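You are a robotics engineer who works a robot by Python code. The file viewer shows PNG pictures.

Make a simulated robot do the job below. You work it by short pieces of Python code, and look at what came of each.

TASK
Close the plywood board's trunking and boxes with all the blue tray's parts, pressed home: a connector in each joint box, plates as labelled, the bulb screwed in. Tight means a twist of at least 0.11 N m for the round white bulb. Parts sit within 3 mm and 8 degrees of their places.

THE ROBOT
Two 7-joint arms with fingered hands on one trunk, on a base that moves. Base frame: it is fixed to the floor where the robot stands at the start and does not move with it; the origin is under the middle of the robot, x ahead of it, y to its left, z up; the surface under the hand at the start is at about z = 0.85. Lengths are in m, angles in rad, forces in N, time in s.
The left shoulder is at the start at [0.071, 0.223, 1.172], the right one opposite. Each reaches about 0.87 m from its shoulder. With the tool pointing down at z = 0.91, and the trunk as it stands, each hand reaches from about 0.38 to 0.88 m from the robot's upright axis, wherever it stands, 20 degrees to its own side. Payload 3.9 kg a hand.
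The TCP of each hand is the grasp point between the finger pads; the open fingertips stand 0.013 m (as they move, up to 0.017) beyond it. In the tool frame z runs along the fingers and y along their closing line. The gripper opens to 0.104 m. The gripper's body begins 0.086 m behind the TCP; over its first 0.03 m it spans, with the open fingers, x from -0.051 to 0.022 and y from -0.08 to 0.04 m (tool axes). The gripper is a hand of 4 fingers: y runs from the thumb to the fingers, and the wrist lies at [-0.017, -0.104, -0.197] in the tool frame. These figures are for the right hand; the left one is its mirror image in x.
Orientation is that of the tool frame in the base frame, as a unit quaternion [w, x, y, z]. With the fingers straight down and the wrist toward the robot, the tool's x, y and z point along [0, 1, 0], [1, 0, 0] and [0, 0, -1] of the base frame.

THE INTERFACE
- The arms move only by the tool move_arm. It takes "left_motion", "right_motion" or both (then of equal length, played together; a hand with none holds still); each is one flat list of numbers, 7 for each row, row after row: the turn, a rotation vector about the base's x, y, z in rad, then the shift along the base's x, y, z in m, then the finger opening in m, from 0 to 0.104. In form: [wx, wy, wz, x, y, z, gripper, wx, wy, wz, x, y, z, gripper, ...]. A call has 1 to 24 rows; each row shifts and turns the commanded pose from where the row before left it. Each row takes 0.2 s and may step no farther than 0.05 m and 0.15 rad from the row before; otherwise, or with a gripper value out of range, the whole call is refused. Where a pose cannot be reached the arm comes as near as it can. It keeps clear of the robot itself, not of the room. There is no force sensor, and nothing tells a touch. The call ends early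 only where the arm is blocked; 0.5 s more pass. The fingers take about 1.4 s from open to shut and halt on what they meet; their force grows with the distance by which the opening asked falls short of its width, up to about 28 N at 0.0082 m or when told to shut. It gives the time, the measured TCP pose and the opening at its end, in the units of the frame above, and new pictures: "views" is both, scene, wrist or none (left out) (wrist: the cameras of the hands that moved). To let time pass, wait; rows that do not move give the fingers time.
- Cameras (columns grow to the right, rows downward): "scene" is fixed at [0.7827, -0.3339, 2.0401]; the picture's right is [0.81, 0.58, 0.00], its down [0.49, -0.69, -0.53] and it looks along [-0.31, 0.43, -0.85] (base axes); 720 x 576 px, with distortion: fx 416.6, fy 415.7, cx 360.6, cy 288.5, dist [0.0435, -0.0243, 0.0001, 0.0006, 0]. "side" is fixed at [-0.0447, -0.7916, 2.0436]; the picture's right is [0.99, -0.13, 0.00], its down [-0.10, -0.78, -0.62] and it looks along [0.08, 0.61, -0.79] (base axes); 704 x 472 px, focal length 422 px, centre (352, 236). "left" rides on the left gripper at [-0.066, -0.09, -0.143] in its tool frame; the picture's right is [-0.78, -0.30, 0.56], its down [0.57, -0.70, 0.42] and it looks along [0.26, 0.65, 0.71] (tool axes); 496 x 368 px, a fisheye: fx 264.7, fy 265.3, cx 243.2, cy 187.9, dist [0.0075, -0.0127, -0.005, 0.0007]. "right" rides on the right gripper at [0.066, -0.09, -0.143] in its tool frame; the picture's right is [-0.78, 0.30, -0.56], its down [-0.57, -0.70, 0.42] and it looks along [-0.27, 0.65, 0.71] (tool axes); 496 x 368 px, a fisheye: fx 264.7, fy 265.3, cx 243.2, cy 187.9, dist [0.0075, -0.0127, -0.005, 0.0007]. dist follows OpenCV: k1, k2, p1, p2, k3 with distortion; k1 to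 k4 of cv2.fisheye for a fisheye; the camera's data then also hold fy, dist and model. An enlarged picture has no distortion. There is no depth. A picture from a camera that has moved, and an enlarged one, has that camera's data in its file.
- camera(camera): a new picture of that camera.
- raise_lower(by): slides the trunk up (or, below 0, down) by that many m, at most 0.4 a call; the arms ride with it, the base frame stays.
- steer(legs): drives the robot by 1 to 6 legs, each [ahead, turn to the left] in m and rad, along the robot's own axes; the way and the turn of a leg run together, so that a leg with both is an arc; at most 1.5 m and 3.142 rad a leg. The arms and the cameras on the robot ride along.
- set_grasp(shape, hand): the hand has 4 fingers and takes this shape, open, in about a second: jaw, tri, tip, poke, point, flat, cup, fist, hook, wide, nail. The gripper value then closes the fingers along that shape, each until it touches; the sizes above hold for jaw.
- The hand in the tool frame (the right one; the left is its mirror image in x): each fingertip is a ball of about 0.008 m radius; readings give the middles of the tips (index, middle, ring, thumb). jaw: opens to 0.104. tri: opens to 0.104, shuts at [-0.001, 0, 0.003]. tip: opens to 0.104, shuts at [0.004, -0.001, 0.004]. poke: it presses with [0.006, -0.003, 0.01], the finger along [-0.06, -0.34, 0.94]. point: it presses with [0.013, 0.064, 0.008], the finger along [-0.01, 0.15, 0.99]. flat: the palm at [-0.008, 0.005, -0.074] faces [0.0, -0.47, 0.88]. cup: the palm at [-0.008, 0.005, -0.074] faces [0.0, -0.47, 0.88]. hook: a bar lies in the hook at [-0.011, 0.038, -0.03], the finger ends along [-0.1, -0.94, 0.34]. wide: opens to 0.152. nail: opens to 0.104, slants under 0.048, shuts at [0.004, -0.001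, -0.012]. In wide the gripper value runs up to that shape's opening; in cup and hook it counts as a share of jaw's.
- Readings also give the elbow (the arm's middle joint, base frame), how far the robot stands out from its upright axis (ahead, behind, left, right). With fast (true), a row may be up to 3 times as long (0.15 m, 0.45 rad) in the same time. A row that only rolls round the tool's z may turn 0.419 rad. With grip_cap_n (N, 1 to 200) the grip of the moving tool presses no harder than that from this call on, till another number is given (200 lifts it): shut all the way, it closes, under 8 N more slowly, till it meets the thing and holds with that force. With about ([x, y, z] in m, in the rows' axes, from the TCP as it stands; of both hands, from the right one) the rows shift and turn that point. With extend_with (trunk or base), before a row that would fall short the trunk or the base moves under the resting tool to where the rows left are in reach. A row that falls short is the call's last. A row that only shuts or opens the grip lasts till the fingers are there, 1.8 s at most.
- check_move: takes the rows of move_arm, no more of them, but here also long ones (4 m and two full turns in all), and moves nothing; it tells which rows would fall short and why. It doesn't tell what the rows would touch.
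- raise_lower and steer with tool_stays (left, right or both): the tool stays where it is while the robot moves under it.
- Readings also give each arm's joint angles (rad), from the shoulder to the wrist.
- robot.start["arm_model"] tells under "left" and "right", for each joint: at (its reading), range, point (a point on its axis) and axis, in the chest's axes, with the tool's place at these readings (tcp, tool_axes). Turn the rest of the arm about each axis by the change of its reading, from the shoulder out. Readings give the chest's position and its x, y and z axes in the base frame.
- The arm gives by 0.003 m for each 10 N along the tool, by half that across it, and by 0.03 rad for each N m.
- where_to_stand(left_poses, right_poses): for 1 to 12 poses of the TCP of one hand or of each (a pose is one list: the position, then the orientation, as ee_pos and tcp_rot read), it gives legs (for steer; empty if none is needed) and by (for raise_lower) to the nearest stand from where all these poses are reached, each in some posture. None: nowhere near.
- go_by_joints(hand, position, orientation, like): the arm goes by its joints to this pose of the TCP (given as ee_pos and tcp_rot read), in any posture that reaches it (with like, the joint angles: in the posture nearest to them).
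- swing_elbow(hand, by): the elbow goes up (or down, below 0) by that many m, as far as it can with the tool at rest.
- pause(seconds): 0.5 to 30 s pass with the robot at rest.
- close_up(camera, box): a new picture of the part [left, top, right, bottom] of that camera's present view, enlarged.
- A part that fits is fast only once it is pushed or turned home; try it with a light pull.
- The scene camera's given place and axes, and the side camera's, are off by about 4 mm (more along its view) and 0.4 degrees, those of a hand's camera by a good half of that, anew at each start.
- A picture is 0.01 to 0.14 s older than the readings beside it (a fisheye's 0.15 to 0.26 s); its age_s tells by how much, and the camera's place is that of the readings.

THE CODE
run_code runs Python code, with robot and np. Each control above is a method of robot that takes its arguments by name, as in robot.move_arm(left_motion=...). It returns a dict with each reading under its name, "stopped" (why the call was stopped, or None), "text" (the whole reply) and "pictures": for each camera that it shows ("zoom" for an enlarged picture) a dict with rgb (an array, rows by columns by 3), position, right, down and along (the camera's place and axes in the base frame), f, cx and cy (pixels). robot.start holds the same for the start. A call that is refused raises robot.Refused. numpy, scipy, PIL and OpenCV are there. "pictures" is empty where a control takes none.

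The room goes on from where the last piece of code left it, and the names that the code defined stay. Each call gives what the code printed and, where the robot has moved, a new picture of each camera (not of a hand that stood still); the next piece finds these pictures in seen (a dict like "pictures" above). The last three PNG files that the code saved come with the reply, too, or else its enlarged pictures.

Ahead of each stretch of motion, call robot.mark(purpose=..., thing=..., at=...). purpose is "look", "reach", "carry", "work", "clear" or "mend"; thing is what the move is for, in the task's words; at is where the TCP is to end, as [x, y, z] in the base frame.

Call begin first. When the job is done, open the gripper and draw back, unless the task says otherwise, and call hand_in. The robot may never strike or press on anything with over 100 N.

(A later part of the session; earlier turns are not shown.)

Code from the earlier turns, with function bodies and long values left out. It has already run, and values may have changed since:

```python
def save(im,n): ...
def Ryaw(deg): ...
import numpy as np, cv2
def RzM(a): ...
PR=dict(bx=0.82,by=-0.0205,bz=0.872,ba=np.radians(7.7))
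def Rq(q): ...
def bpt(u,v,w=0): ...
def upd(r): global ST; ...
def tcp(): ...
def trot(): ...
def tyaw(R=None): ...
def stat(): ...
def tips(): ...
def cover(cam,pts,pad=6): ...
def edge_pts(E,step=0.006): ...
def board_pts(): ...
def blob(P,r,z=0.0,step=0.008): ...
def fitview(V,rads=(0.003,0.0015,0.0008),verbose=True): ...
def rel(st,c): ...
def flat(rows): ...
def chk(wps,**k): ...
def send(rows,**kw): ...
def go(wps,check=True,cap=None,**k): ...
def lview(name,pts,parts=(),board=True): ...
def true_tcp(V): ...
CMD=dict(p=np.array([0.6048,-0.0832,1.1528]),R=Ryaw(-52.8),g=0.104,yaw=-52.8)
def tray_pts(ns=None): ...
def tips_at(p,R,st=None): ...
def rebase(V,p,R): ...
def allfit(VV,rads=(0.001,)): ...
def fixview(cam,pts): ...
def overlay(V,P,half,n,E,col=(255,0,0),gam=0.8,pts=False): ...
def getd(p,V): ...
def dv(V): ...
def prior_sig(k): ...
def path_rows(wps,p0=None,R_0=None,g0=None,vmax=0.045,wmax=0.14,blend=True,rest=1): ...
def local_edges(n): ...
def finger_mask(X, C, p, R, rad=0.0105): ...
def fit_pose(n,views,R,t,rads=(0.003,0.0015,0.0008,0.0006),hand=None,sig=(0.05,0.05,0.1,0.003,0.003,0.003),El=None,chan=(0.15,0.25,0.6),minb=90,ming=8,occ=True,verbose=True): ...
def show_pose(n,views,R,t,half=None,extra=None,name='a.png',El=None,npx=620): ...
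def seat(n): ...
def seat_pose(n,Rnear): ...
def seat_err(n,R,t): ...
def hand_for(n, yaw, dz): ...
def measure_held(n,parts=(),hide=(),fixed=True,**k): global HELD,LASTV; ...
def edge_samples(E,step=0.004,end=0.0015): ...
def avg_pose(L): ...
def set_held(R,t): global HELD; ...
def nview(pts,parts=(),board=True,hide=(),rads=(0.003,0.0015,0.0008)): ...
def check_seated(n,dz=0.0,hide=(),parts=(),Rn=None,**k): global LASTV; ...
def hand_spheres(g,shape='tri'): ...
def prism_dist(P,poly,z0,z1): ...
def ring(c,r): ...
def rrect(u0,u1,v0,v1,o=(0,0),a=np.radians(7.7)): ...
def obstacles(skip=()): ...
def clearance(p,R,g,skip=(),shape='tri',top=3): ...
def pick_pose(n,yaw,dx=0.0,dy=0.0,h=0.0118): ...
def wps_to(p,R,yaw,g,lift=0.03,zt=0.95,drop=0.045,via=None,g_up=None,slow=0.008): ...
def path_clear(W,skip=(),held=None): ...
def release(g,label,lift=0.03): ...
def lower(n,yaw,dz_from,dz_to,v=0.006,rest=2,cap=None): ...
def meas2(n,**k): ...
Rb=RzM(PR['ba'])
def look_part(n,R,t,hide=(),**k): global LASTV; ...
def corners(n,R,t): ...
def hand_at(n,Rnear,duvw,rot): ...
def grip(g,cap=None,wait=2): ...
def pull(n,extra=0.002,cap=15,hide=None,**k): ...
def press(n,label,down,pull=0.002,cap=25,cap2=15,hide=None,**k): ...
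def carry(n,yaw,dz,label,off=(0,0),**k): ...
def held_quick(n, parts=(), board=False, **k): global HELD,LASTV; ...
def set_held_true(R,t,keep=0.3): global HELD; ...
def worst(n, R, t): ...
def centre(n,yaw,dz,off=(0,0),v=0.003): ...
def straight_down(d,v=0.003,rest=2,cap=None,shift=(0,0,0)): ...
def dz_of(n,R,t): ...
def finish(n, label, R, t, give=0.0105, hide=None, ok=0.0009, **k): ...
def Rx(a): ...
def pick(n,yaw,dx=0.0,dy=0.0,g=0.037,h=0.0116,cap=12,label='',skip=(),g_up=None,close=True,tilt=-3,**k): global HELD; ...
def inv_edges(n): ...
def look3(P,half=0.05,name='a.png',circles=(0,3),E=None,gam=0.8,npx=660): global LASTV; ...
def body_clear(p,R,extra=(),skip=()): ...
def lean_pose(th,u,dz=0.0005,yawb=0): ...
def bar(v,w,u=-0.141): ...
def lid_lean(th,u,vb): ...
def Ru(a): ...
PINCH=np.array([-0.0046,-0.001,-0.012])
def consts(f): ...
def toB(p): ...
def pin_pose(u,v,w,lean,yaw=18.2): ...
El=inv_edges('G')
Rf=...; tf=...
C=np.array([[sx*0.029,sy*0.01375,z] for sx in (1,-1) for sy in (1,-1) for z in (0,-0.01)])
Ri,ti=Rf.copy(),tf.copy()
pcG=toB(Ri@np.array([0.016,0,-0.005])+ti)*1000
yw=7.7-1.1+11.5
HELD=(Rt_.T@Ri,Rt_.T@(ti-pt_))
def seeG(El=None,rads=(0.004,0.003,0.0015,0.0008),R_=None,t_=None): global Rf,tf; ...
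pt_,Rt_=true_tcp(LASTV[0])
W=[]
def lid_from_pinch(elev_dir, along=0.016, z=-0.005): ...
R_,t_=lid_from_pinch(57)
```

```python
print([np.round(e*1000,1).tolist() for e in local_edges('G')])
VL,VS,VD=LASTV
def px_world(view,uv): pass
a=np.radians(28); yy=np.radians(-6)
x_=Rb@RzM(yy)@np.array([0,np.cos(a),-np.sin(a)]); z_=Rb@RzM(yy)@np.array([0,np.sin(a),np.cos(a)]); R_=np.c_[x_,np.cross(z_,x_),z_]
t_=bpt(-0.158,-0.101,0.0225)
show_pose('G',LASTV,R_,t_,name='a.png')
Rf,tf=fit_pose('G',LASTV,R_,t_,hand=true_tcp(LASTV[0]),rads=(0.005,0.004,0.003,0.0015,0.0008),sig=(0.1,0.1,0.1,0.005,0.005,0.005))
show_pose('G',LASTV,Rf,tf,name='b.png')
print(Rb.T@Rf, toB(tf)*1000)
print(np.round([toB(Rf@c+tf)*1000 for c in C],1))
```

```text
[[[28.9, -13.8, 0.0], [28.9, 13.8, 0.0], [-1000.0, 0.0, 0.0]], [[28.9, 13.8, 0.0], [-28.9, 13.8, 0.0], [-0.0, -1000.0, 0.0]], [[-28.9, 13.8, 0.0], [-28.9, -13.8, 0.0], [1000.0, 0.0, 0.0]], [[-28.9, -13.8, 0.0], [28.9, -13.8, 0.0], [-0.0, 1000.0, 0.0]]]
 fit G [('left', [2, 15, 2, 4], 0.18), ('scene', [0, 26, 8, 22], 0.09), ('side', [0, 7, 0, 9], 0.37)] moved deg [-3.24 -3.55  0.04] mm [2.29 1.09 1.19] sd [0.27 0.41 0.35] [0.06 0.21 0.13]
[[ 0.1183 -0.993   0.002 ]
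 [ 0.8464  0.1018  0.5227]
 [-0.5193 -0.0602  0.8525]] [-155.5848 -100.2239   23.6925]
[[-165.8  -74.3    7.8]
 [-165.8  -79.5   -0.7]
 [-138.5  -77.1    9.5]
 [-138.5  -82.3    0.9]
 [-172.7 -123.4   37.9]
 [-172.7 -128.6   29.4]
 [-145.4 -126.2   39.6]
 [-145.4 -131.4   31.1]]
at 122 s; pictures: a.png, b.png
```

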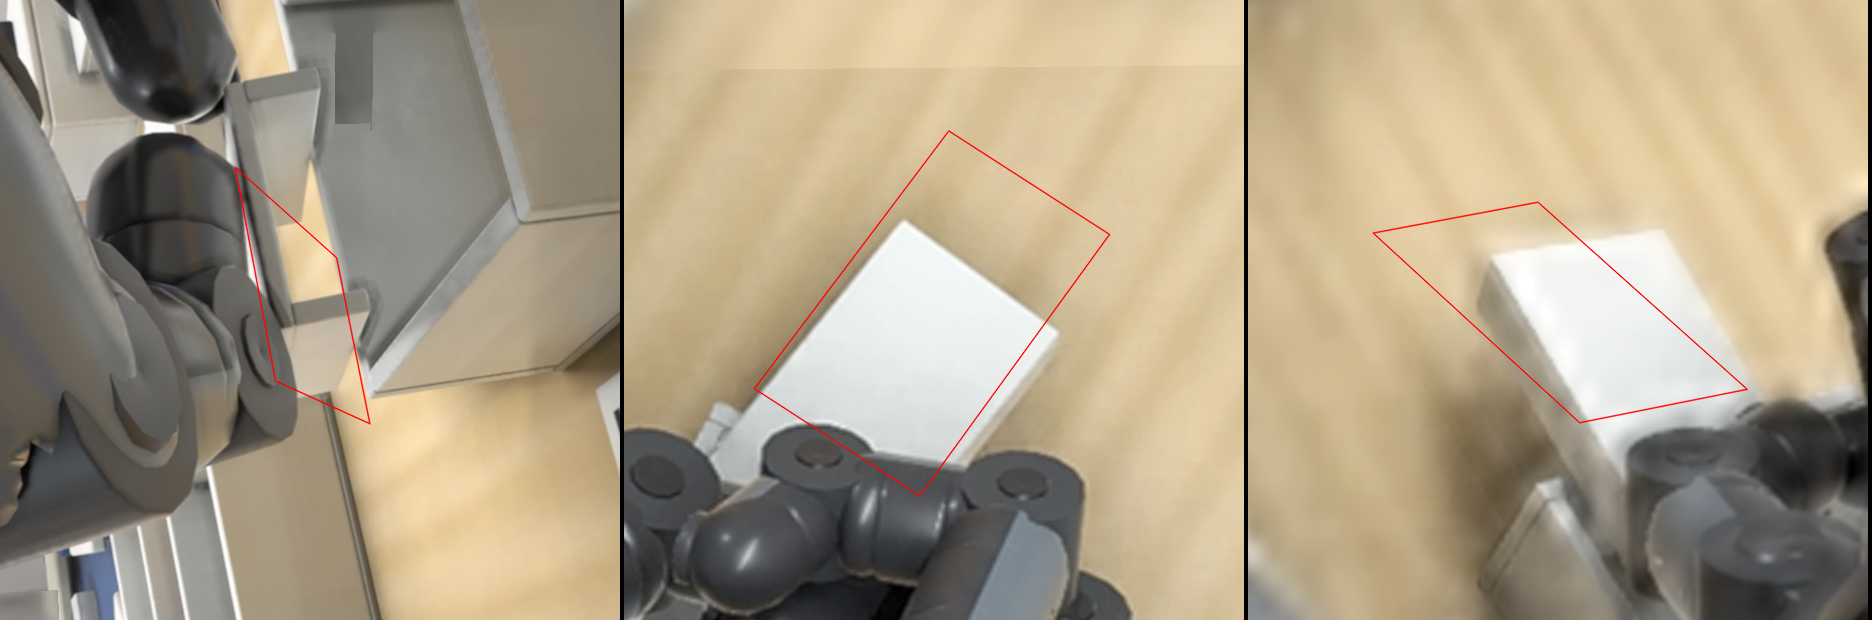

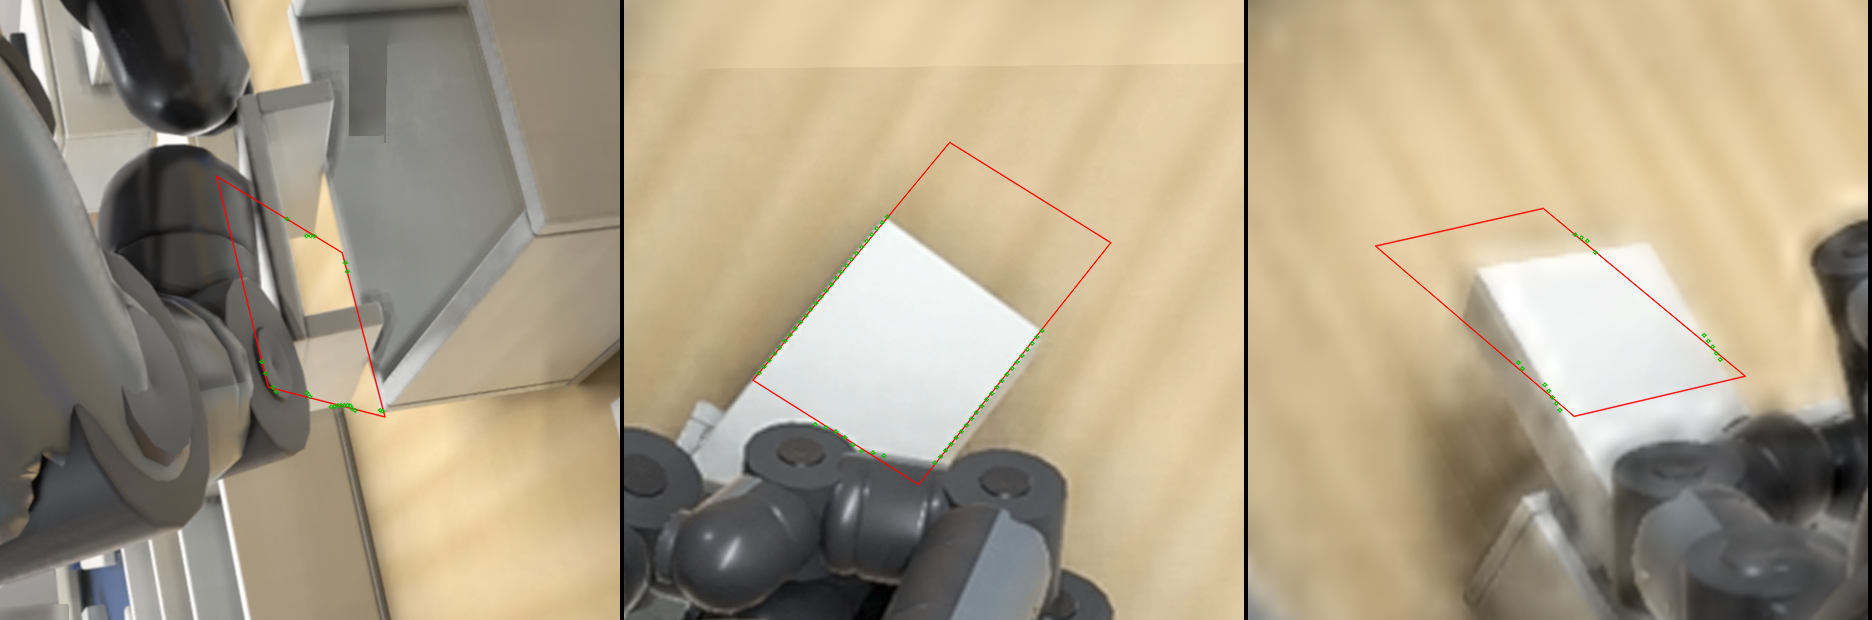

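```python
best=[]
for el_,vc,uc in [(8,-0.118,-0.157),(12,-0.116,-0.157),(4,-0.120,-0.157)]:
    a=np.radians(el_); yy=np.radians(-7)
    x_=Rb@RzM(yy)@np.array([0,np.cos(a),-np.sin(a)]); z_=Rb@RzM(yy)@np.array([0,np.sin(a),np.cos(a)]); R_=np.c_[x_,np.cross(z_,x_),z_]
    t_=bpt(uc,vc,0.0358-(vc+0.127)*np.tan(a))
    Rf,tf=fit_pose('G',LASTV,R_,t_,hand=true_tcp(LASTV[0]),rads=(0.005,0.004,0.003,0.0015,0.0008),sig=(0.1,0.1,0.1,0.005,0.005,0.005))
    best.append((Rf,tf)); print(np.round((Rb.T@Rf)[:,0],3), toB(tf)*1000)
Rf,tf=best[0]
show_pose('G',LASTV,Rf,tf,name='b.png')
print(Rb.T@Rf, toB(tf)*1000)
print(np.round([toB(Rf@c+tf)*1000 for c in C],1))
```

```text
fit G [('left', [3, 29, 1, 0], 0.12), ('scene', [17, 31, 0, 16], 0.19), ('side', [11, 0, 2, 20], 0.09)] moved deg [-3.08  7.36 -3.52] mm [-0.87 -5.47  3.12] sd [0.19 0.34 0.26] [0.07 0.12 0.1 ]
[ 0.158  0.968 -0.193] [-158.5955 -123.3061   37.6506]
 fit G [('left', [0, 23, 0, 0], 0.06), ('scene', [17, 27, 0, 18], 0.15), ('side', [17, 29, 0, 21], 0.15)] moved deg [-3.94 -2.35 -3.51] mm [-1.25 -6.13  3.05] sd [0.22 0.43 0.28] [0.08 0.12 0.11]
[ 0.185  0.944 -0.274] [-159.0625 -121.9087   36.5106]
 fit G [('left', [2, 30, 1, 0], 0.11), ('scene', [17, 31, 0, 16], 0.18), ('side', [11, 1, 2, 20], 0.11)] moved deg [-7.16  7.45 -3.3 ] mm [-1.14 -3.47  2.35] sd [0.18 0.34 0.26] [0.07 0.12 0.1 ]
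[ 0.159  0.968 -0.195] [-158.5942 -123.2902   37.6564]
[[ 0.1583 -0.9746  0.1587]
 [ 0.9683  0.1847  0.1682]
 [-0.1933  0.127   0.9729]] [-158.5955 -123.3061   37.6506]
[[-167.4  -92.7   33.8]
 [-169.   -94.4   24.1]
 [-140.6  -97.8   30.3]
 [-142.2  -99.4   20.6]
 [-176.6 -148.8   45. ]
 [-178.2 -150.5   35.3]
 [-149.8 -153.9   41.5]
 [-151.4 -155.6   31.8]]
at 122 s; pictures: b.png
```

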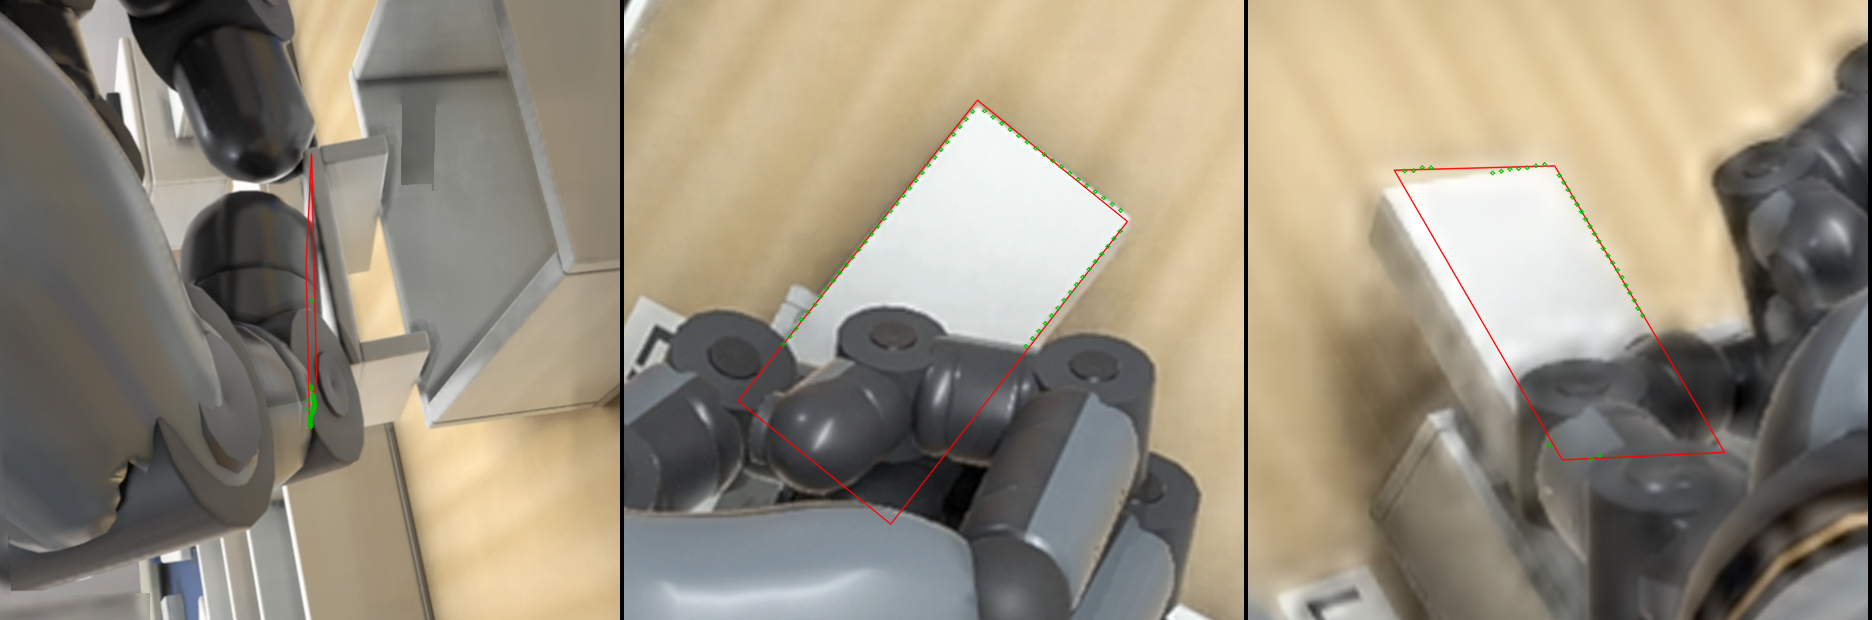

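```python
W=[]
for (u,v,w,l,g_,st) in [(-149.5,-148,58,48,0.0,0.004),(-150,-143,76,44,0.0,0.008),(-155,-115,80,15,0.0385,0.02),(-158,-88,62,-12,0.0385,0.02)]:
    p_,R_=pin_pose(u,v,w,l,yaw=yw if l>30 else yw-8); W.append((p_,R_,g_,st,yw))
robot.mark(purpose='mend',thing='lid G: let it settle right way up, and come over it',at=[float(x) for x in W[-1][0]])
go(W,rest=2)
look3(bpt(-0.158,-0.105,0.015),half=0.055)
```

```text
t 125.4 tcp [ 685.1 -125.   913.5] yaw 10.32 tilt [-11.74  -1.71] gap 38.0 q [-0.12  0.22  0.17  2.   -0.18 -1.41  1.03] elbow [0.31 0.11 0.99] chest z 1.271
   read-cmd [0.9 2.6 0.5] dyaw 0.27
L51 686 med 0.051 d [-0.2  -3.02 -3.05 -1.78 -0.07  0.06]
L51 seen-cmd [0.35 1.61 0.66] rot [ 0.5 -1.5  4. ]
tips w [[-130.5, -89.9, 63.5], [-185.0, -83.0, 63.1]]
at 125 s; pictures: scene, left, side, a.png
```

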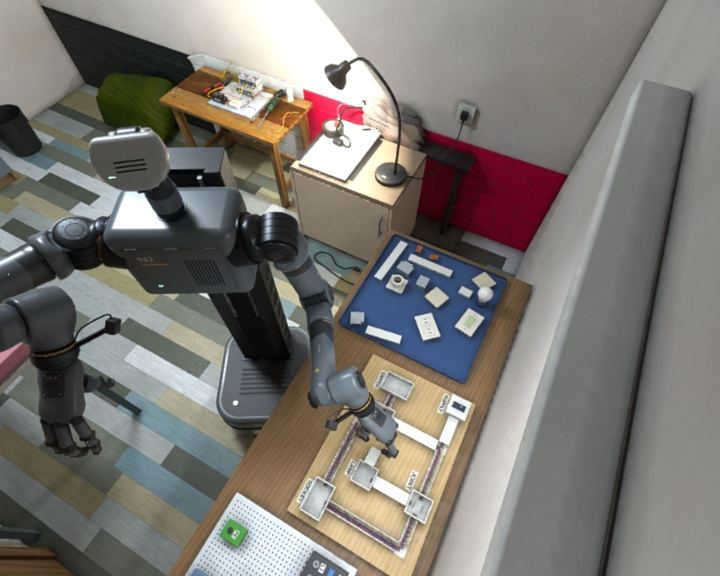

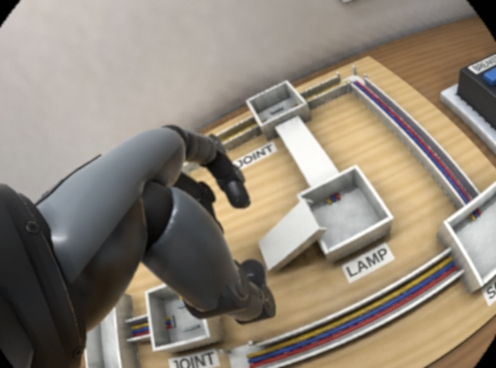

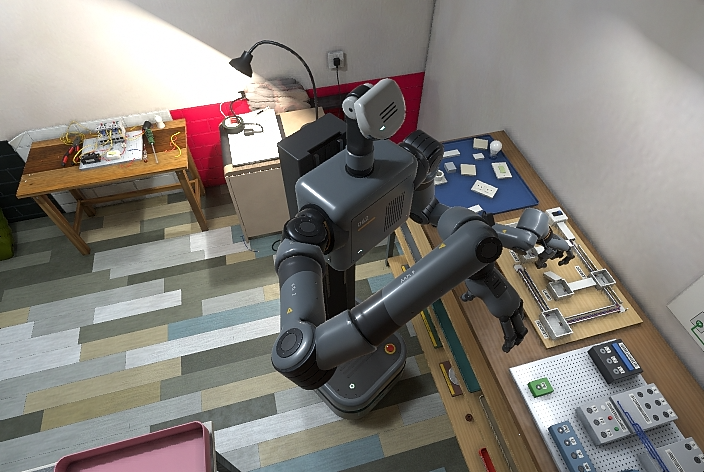

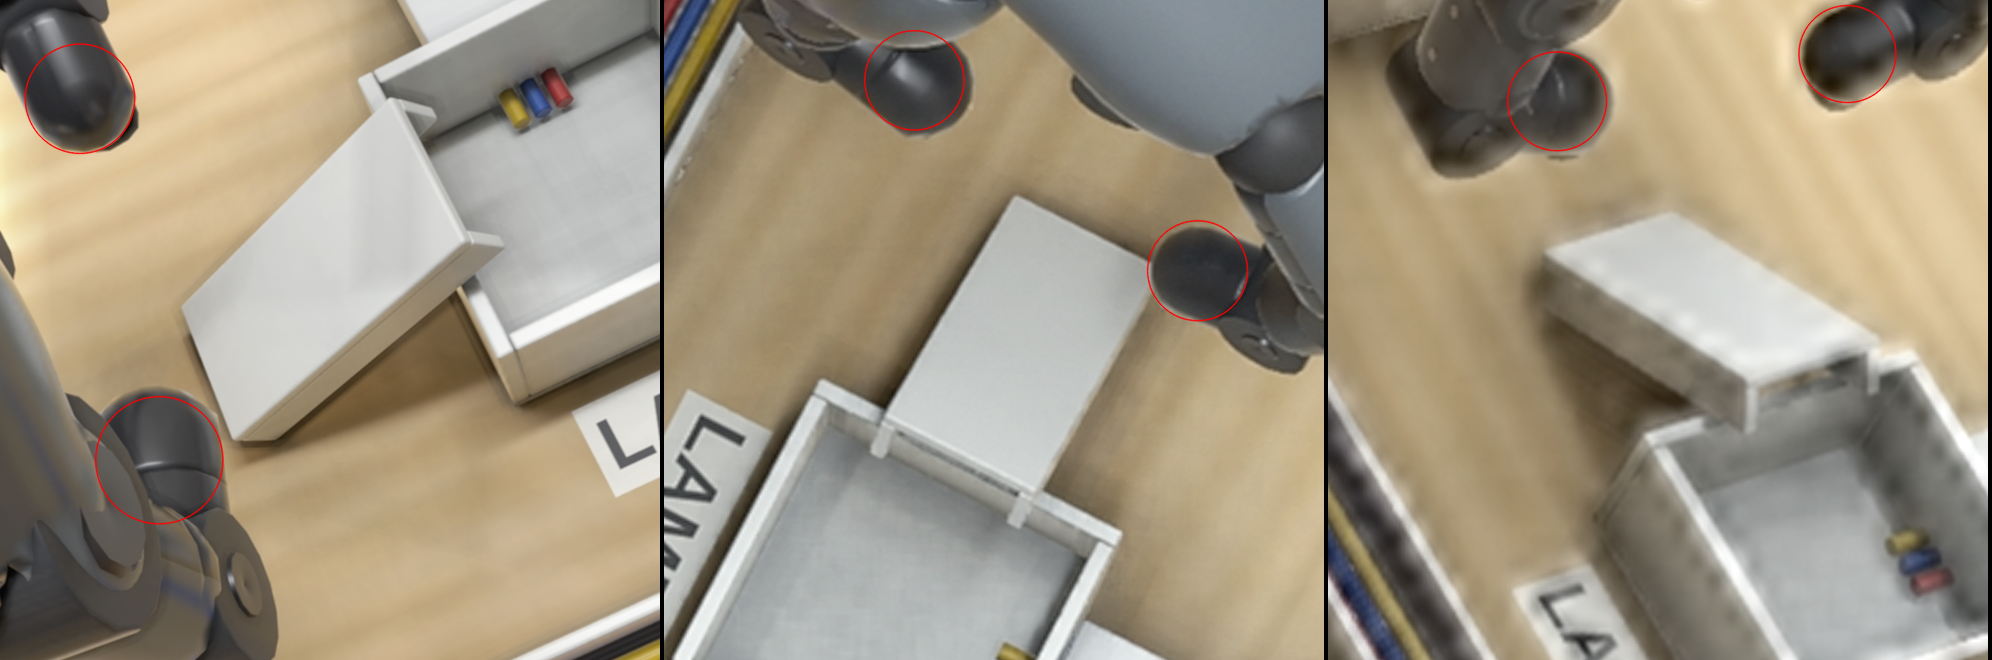

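```python
a=np.radians(31); yy=0
x_=Rb@RzM(yy)@np.array([0,np.cos(a),-np.sin(a)]); z_=Rb@RzM(yy)@np.array([0,np.sin(a),np.cos(a)]); R_=np.c_[x_,np.cross(z_,x_),z_]
t_=bpt(-0.153,-0.104,0.0235)
Rf,tf=fit_pose('G',LASTV,R_,t_,hand=true_tcp(LASTV[0]),rads=(0.005,0.004,0.003,0.0015,0.0008),sig=(0.1,0.1,0.1,0.005,0.005,0.005))
show_pose('G',LASTV,Rf,tf,name='b.png')
print(Rb.T@Rf, toB(tf)*1000)
print(np.round([toB(Rf@c+tf)*1000 for c in C],1))
print(seat('G'), seat_pose('G',Ryaw(18))[0], toB(seat_pose('G',Ryaw(18))[1])*1000)
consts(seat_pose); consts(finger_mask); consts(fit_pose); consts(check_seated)
```

```text
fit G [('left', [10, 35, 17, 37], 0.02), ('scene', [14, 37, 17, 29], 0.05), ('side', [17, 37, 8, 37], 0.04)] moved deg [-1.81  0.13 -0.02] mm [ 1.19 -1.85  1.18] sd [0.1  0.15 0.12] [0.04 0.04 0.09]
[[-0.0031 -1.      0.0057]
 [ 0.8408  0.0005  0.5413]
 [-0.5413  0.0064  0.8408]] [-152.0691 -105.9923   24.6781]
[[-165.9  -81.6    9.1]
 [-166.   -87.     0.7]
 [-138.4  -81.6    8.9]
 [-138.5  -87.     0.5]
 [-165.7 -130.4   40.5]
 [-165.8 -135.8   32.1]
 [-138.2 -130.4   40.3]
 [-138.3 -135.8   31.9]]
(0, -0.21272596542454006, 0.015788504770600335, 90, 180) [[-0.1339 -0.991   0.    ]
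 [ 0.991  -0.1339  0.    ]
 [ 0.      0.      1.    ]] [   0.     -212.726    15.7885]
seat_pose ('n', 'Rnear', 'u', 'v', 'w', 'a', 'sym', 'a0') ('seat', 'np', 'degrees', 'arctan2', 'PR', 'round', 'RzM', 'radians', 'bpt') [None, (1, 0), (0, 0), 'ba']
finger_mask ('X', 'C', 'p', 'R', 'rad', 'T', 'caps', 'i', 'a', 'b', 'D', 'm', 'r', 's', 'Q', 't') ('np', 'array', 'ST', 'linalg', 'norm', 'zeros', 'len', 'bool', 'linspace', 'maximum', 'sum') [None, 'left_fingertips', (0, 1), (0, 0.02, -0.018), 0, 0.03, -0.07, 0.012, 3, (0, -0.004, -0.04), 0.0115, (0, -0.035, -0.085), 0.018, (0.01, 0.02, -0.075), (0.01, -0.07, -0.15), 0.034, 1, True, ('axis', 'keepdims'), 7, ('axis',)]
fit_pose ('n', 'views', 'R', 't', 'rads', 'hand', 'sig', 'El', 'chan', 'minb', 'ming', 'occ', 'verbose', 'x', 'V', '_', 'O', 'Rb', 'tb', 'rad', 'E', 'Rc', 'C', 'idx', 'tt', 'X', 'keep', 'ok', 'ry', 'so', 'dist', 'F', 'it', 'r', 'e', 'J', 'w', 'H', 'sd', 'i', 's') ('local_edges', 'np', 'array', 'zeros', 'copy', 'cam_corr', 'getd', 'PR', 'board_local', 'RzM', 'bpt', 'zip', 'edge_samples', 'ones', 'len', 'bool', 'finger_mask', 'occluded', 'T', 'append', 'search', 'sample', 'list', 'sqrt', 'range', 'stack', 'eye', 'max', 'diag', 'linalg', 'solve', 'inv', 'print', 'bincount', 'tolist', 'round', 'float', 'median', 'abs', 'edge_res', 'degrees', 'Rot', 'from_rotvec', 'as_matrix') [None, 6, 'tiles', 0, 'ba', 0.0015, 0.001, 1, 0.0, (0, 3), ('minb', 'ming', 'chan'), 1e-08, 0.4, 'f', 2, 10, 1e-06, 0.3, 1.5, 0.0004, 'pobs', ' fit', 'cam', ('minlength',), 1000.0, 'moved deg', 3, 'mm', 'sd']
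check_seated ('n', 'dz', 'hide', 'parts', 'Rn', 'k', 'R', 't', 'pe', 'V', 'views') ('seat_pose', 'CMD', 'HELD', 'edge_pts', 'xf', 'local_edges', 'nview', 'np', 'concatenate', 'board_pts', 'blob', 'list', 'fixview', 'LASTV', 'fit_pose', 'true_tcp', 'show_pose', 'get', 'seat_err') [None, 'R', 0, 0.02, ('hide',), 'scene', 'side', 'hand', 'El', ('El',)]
at 125 s; pictures: b.png
```

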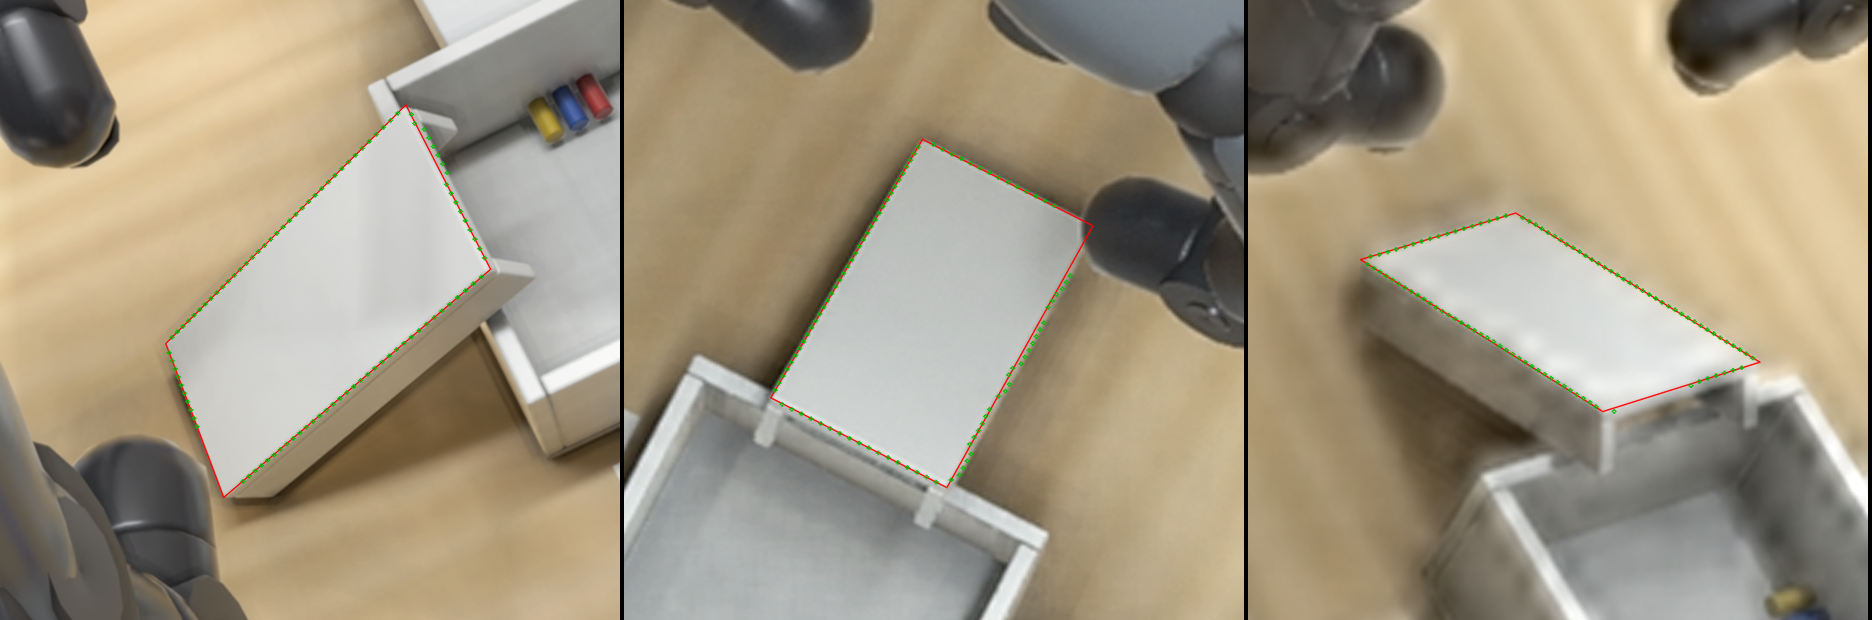

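```python
RG,tG=Rf.copy(),tf.copy()
R_=Ru(-32.8)@Ryaw(7.9); p_=tG+R_@np.array([-0.0005,0.0013,0.0005])-np.array([0.0004,0.0015,-0.0005])
robot.mark(purpose='reach',thing='lid G',at=[float(x) for x in p_])
print(clearance(p_,R_,0.037), body_clear(p_,R_)[:2])
W=[(p_-R_@np.array([0,0,0.026]),R_,0.038,0.006,7.9),(p_,R_,0.038,0.008,7.9)]
print(toB(CMD['p'])*1000,toB(W[0][0])*1000,chk(W))
upd(robot.set_grasp(shape='tri',hand='left')); CMD['g']=0.104
stat(); tips()
```

```text
[(2.1, 'lamp'), (18.6, 'runE'), (26.7, 'J1')] [(27.2, 'J1', 6), (27.4, 'board', 5)]
[-157.1938  -85.9584   49.298 ] [-151.3647  -94.0281   46.8809] True
t 126.3 tcp [ 685.  -124.9  913.4] yaw 10.32 tilt [-11.74  -1.71] gap 93.3 q [-0.11  0.22  0.17  2.   -0.18 -1.41  1.03] elbow [0.31 0.1  0.99] chest z 1.271
tips [[-11.5, 58.7, 1.8], [11.3, 55.6, 4.2], [30.0, -7.7, -53.9], [0.5, -59.0, 2.3]]
at 126 s; pictures: scene, left, side
```

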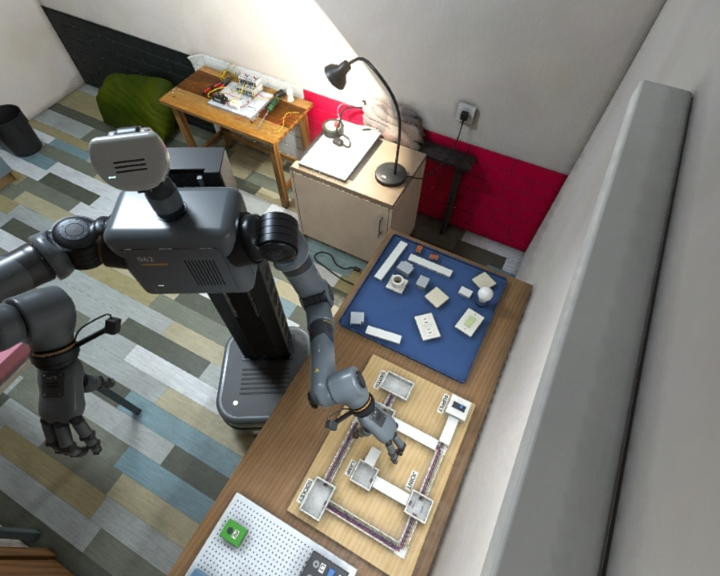

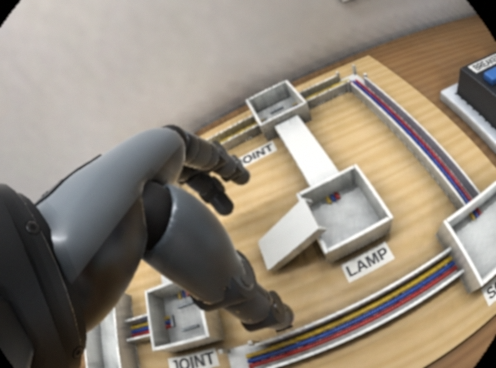

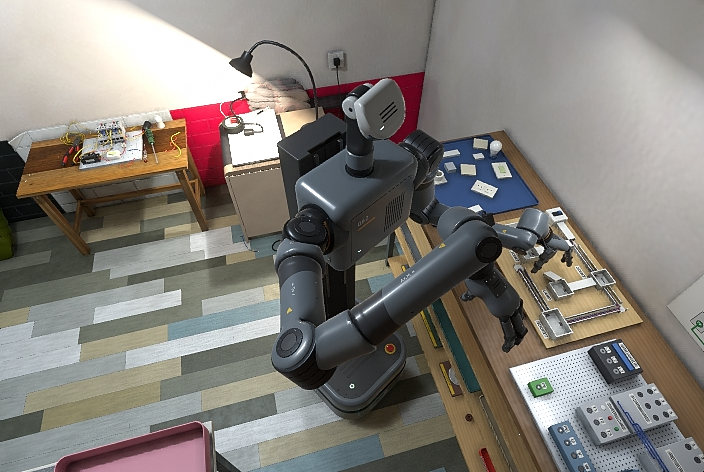

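```python
p_=p_+R_@np.array([0.0007,0,0])
W=[(p_-R_@np.array([0,0,0.026]),R_,0.038,0.003,7.9),(p_,R_,0.038,0.006,7.9)]
go(W,rest=2,cap=12,wmax=0.09)
tips()
look3(tG,half=0.045)
pt_,Rt_=true_tcp(LASTV[0]); print('tips in lid',[np.round(RG.T@(q-tG)*1000,1) for q in np.array(tips_at(pt_,Rt_))[[0,1,3]]])
```

```text
t 128.8 tcp [ 692.3 -146.   887.5] yaw 7.75 tilt [-32.31  -4.33] gap 38.8 q [-0.26  0.23  0.19  1.98  0.02 -0.96  1.16] elbow [0.28 0.15 1.  ] chest z 1.270
   read-cmd [-0.5  2.1 -0.9] dyaw -0.11
tips [[-9.6, 26.8, 3.5], [11.0, 27.3, 4.0], [30.0, -7.7, -53.9], [0.6, -27.7, 3.2]]
L52 639 med 0.087 d [ 0.01 -4.36  1.27 -1.55  1.17 -0.13]
L52 seen-cmd [-0.68  1.71 -0.62] rot [ 4.  -0.8  1.9]
tips w [[-125.0, -115.6, 26.2], [-179.5, -107.1, 21.0]]
tips in lid [array([ -9. , -27.1,  -3.7]), array([ 11.6, -27.6,  -4.2]), array([ 1.1, 27.4, -3.8])]
at 129 s; pictures: scene, left, side, a.png
```

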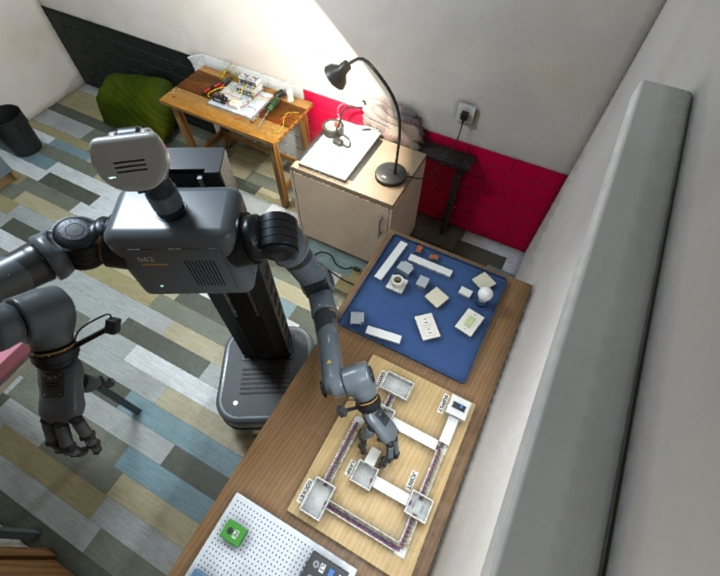

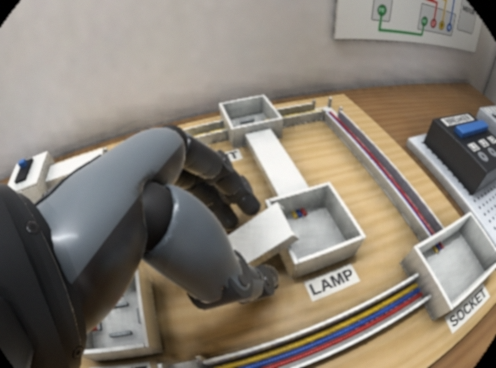

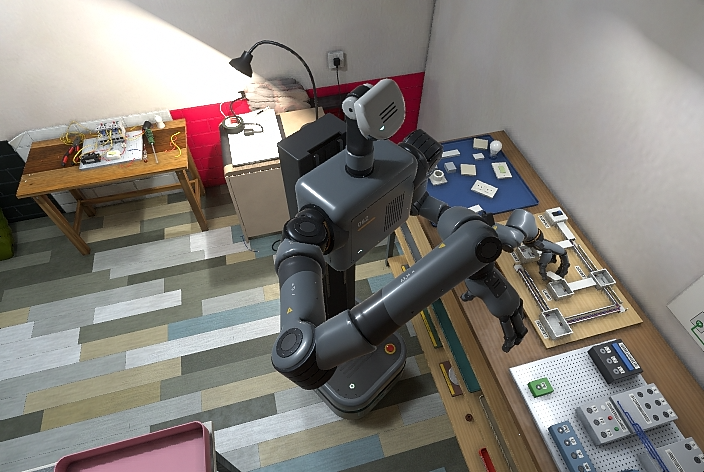

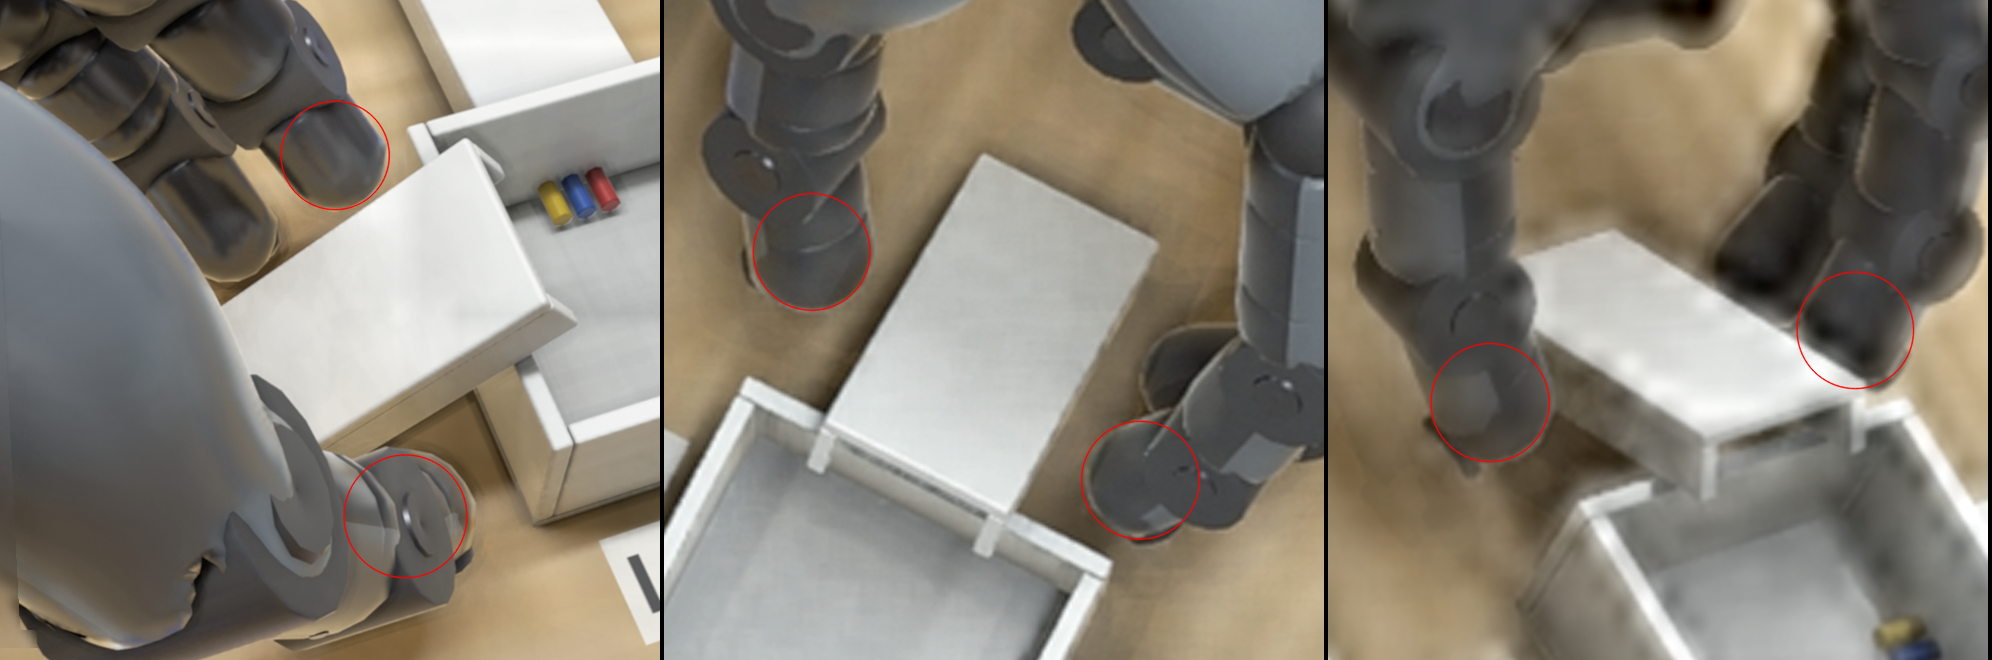

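```python
HELD=(Rt_.T@RG,Rt_.T@(tG-pt_)); print(HELD)
grip(0.0,cap=10,wait=2)
carry('G',7.7,0.0135,'trunking lid G (joint box to elbow)',off=(0,-0.0045),zt=0.925)
tips()
R,t=meas2('G')
```

```text
(array([[ 1.    ,  0.0014,  0.0034],
       [ 0.0014, -1.    ,  0.0078],
       [ 0.0034, -0.0078, -1.    ]]), array([-0.0006, -0.0003, -0.0004]))
t 130.3 tcp [ 692.3 -145.9  887.7] yaw 7.75 tilt [-32.31  -4.33] gap 22.8 q [-0.26  0.23  0.19  1.98  0.02 -0.96  1.16] elbow [0.28 0.15 1.  ] chest z 1.270
tips [[-8.6, 16.8, 4.2], [11.3, 19.1, 4.6], [30.2, -7.4, -58.4], [0.8, -21.1, 3.1]]
rows 15 5:lamp 19 24 25 25 27 27 32 27 28 18 7:J2 5:J2 3:runA 3:runA
t 133.7 tcp [ 857.9 -235.3  892.1] yaw 8.03 tilt [ 0.37 -0.62] gap 22.7 q [ 0.6   0.52 -0.08  0.93 -0.05 -1.21  1.09] elbow [ 0.48 -0.02  1.09] chest z 1.271
   read-cmd [ 0.2  0.7 -0.5] dyaw 0.25
tips [[-8.6, 16.8, 4.2], [10.7, 18.5, 2.9], [30.1, -3.6, -63.8], [0.9, -21.3, 2.4]]
L53 214 med 0.052 d [-0.18 -2.53 -2.99  0.09  0.37  1.3 ]
L53 seen-cmd [ 0.5   0.56 -1.13] rot [ 0.2 -2.1  3.3]
 fit G [('left', [0, 13, 16, 9], 0.04), ('scene', [0, 1, 14, 6], 0.19), ('side', [0, 13, 17, 7], 0.06)] moved deg [2.7  0.62 0.51] mm [-0.99  0.32 -0.21] sd [0.93 0.41 0.5 ] [0.25 0.11 0.44]
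  in hand [ 0.37 -0.64  0.93] tilt deg [-2.56  0.58]
  G off seat (u,v,w) mm [-0.37 -3.57 12.16] rot (u,v,w) deg [2.75 0.12 0.69]
  G off seat (u,v,w) mm [-0.66 -3.43 12.76] rot (u,v,w) deg [3.26 0.14 0.34]
Traceback (most recent call last):
  File "code90", line 5, in <module>
    R,t=meas2('G')
    ^^^
ValueError: too many values to unpack (expected 2)
at 134 s; pictures: scene, left, side, a.png
```

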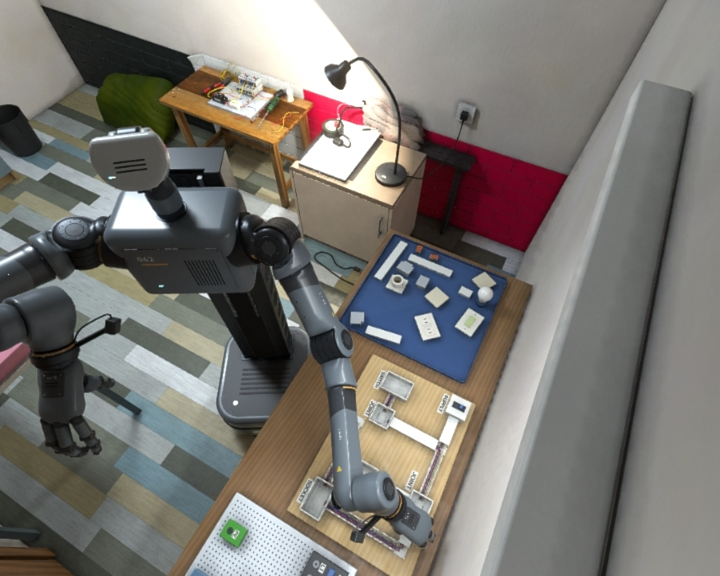

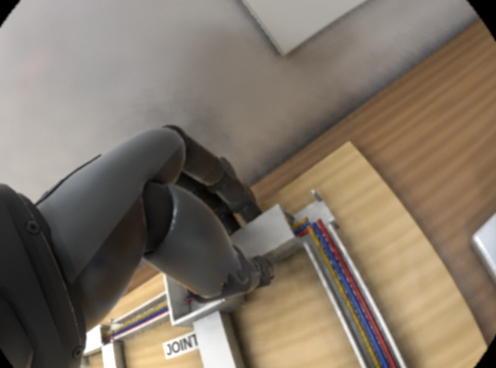

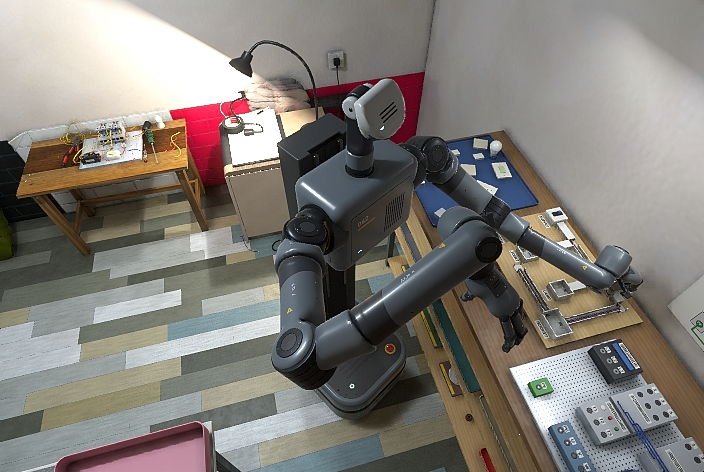

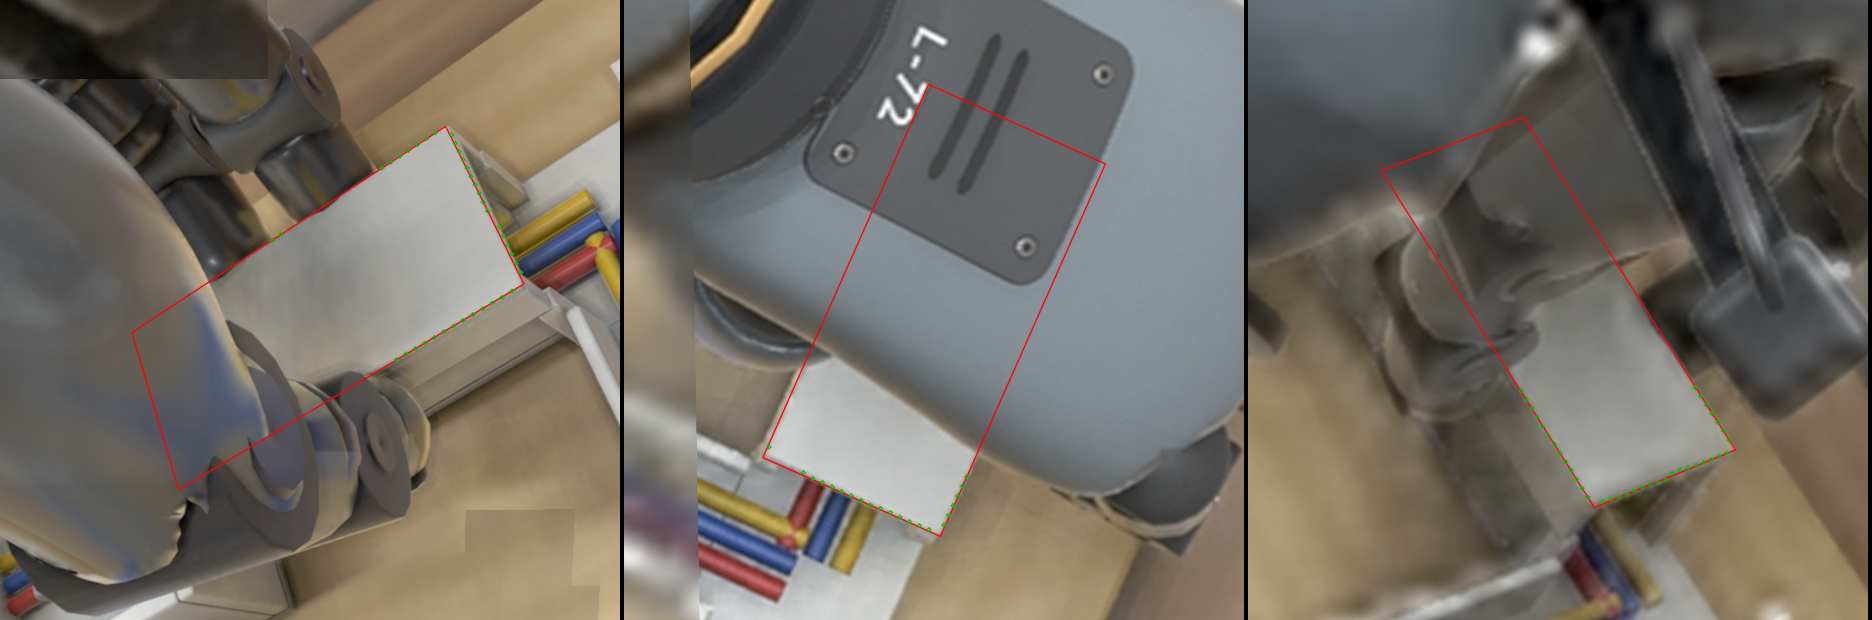

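```python
def full_edges(n):
    L=local_edges(n); hx=abs(L[0][0][0]); hy=abs(L[0][0][1]); E=list(L)
    for sy in (1,-1):
        E.append(np.array([[-hx,sy*hy,-0.01],[hx,sy*hy,-0.01],[0,0,1]]))
        for sx in (1,-1): E.append(np.array([[sx*hx,sy*hy,0],[sx*hx,sy*hy,-0.01],[-sx,0,0]]))
    return E
pt_,Rt_=true_tcp(LASTV[0])
Ra,ta=Rt_@HELD[0],pt_+Rt_@HELD[1]
R1,t1=fit_pose('G',LASTV,Ra,ta,hand=(pt_,Rt_),sig=(0.05,0.004,0.1,0.003,0.003,0.003))
seat_err('G',R1,t1)
R2,t2=fit_pose('G',LASTV,Ra,ta,hand=(pt_,Rt_),sig=(0.004,0.05,0.1,0.003,0.003,0.003))
seat_err('G',R2,t2)
R3,t3=fit_pose('G',LASTV,Ra,ta,hand=(pt_,Rt_))
seat_err('G',R3,t3)
import builtins
PRk=PR.get('pobs')
show_pose('G',LASTV,R2,t2,El=full_edges('G'),name='a.png',half=0.03,npx=760)
show_pose('G',LASTV,R3,t3,El=full_edges('G'),name='b.png',half=0.03,npx=760)
```

```text
fit G [('left', [0, 13, 15, 9], 0.04), ('scene', [0, 1, 14, 6], 0.17), ('side', [0, 13, 17, 7], 0.07)] moved deg [ 0.32  0.04 -0.01] mm [-0.55 -0.57  1.23] sd [0.89 0.2  0.47] [0.23 0.11 0.41]
  G off seat (u,v,w) mm [-0.42 -3.58 12.25] rot (u,v,w) deg [3.06 0.   0.87]
 fit G [('left', [0, 13, 15, 9], 0.05), ('scene', [0, 1, 14, 6], 0.16), ('side', [0, 13, 17, 7], 0.05)] moved deg [-0.01  0.14 -0.33] mm [-0.45 -0.51  1.12] sd [0.22 0.39 0.36] [0.2  0.1  0.26]
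  G off seat (u,v,w) mm [-0.32 -3.53 12.14] rot (u,v,w) deg [2.75 0.14 0.55]
 fit G [('left', [0, 13, 17, 10], 0.05), ('scene', [0, 3, 13, 6], 0.17), ('side', [0, 13, 16, 7], 0.05)] moved deg [1.13 0.29 0.57] mm [-0.78 -0.68  1.59] sd [0.83 0.41 0.45] [0.23 0.1  0.4 ]
  G off seat (u,v,w) mm [-0.67 -3.66 12.61] rot (u,v,w) deg [3.9  0.15 1.45]
at 134 s; pictures: none, as the robot has not moved
```

```python
import os
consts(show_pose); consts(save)
print(HELD)
r_=show_pose('G',LASTV,R2,t2,El=full_edges('G'),name='c.png',half=0.03,npx=660)
print(type(r_), os.getcwd(), [(f,os.path.getmtime(f),os.path.getsize(f)) for f in os.listdir('.') if f.endswith('.png')])
```

```text
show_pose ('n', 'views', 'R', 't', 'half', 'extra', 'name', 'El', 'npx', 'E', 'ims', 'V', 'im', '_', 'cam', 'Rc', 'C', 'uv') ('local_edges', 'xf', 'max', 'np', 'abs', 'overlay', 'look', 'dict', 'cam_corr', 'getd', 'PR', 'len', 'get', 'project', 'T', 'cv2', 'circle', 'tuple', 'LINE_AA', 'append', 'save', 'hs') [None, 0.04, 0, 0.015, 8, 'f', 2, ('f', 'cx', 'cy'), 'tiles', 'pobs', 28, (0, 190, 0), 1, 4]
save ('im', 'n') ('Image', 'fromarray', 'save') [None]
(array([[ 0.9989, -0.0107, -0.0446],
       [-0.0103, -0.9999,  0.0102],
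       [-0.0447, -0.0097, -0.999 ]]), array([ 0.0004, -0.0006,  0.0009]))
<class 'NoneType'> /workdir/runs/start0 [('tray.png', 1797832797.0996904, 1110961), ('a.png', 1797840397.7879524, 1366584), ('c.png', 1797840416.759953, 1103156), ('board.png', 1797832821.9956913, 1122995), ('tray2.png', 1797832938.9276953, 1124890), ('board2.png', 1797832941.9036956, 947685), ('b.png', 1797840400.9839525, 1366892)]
at 134 s; pictures: c.png
```

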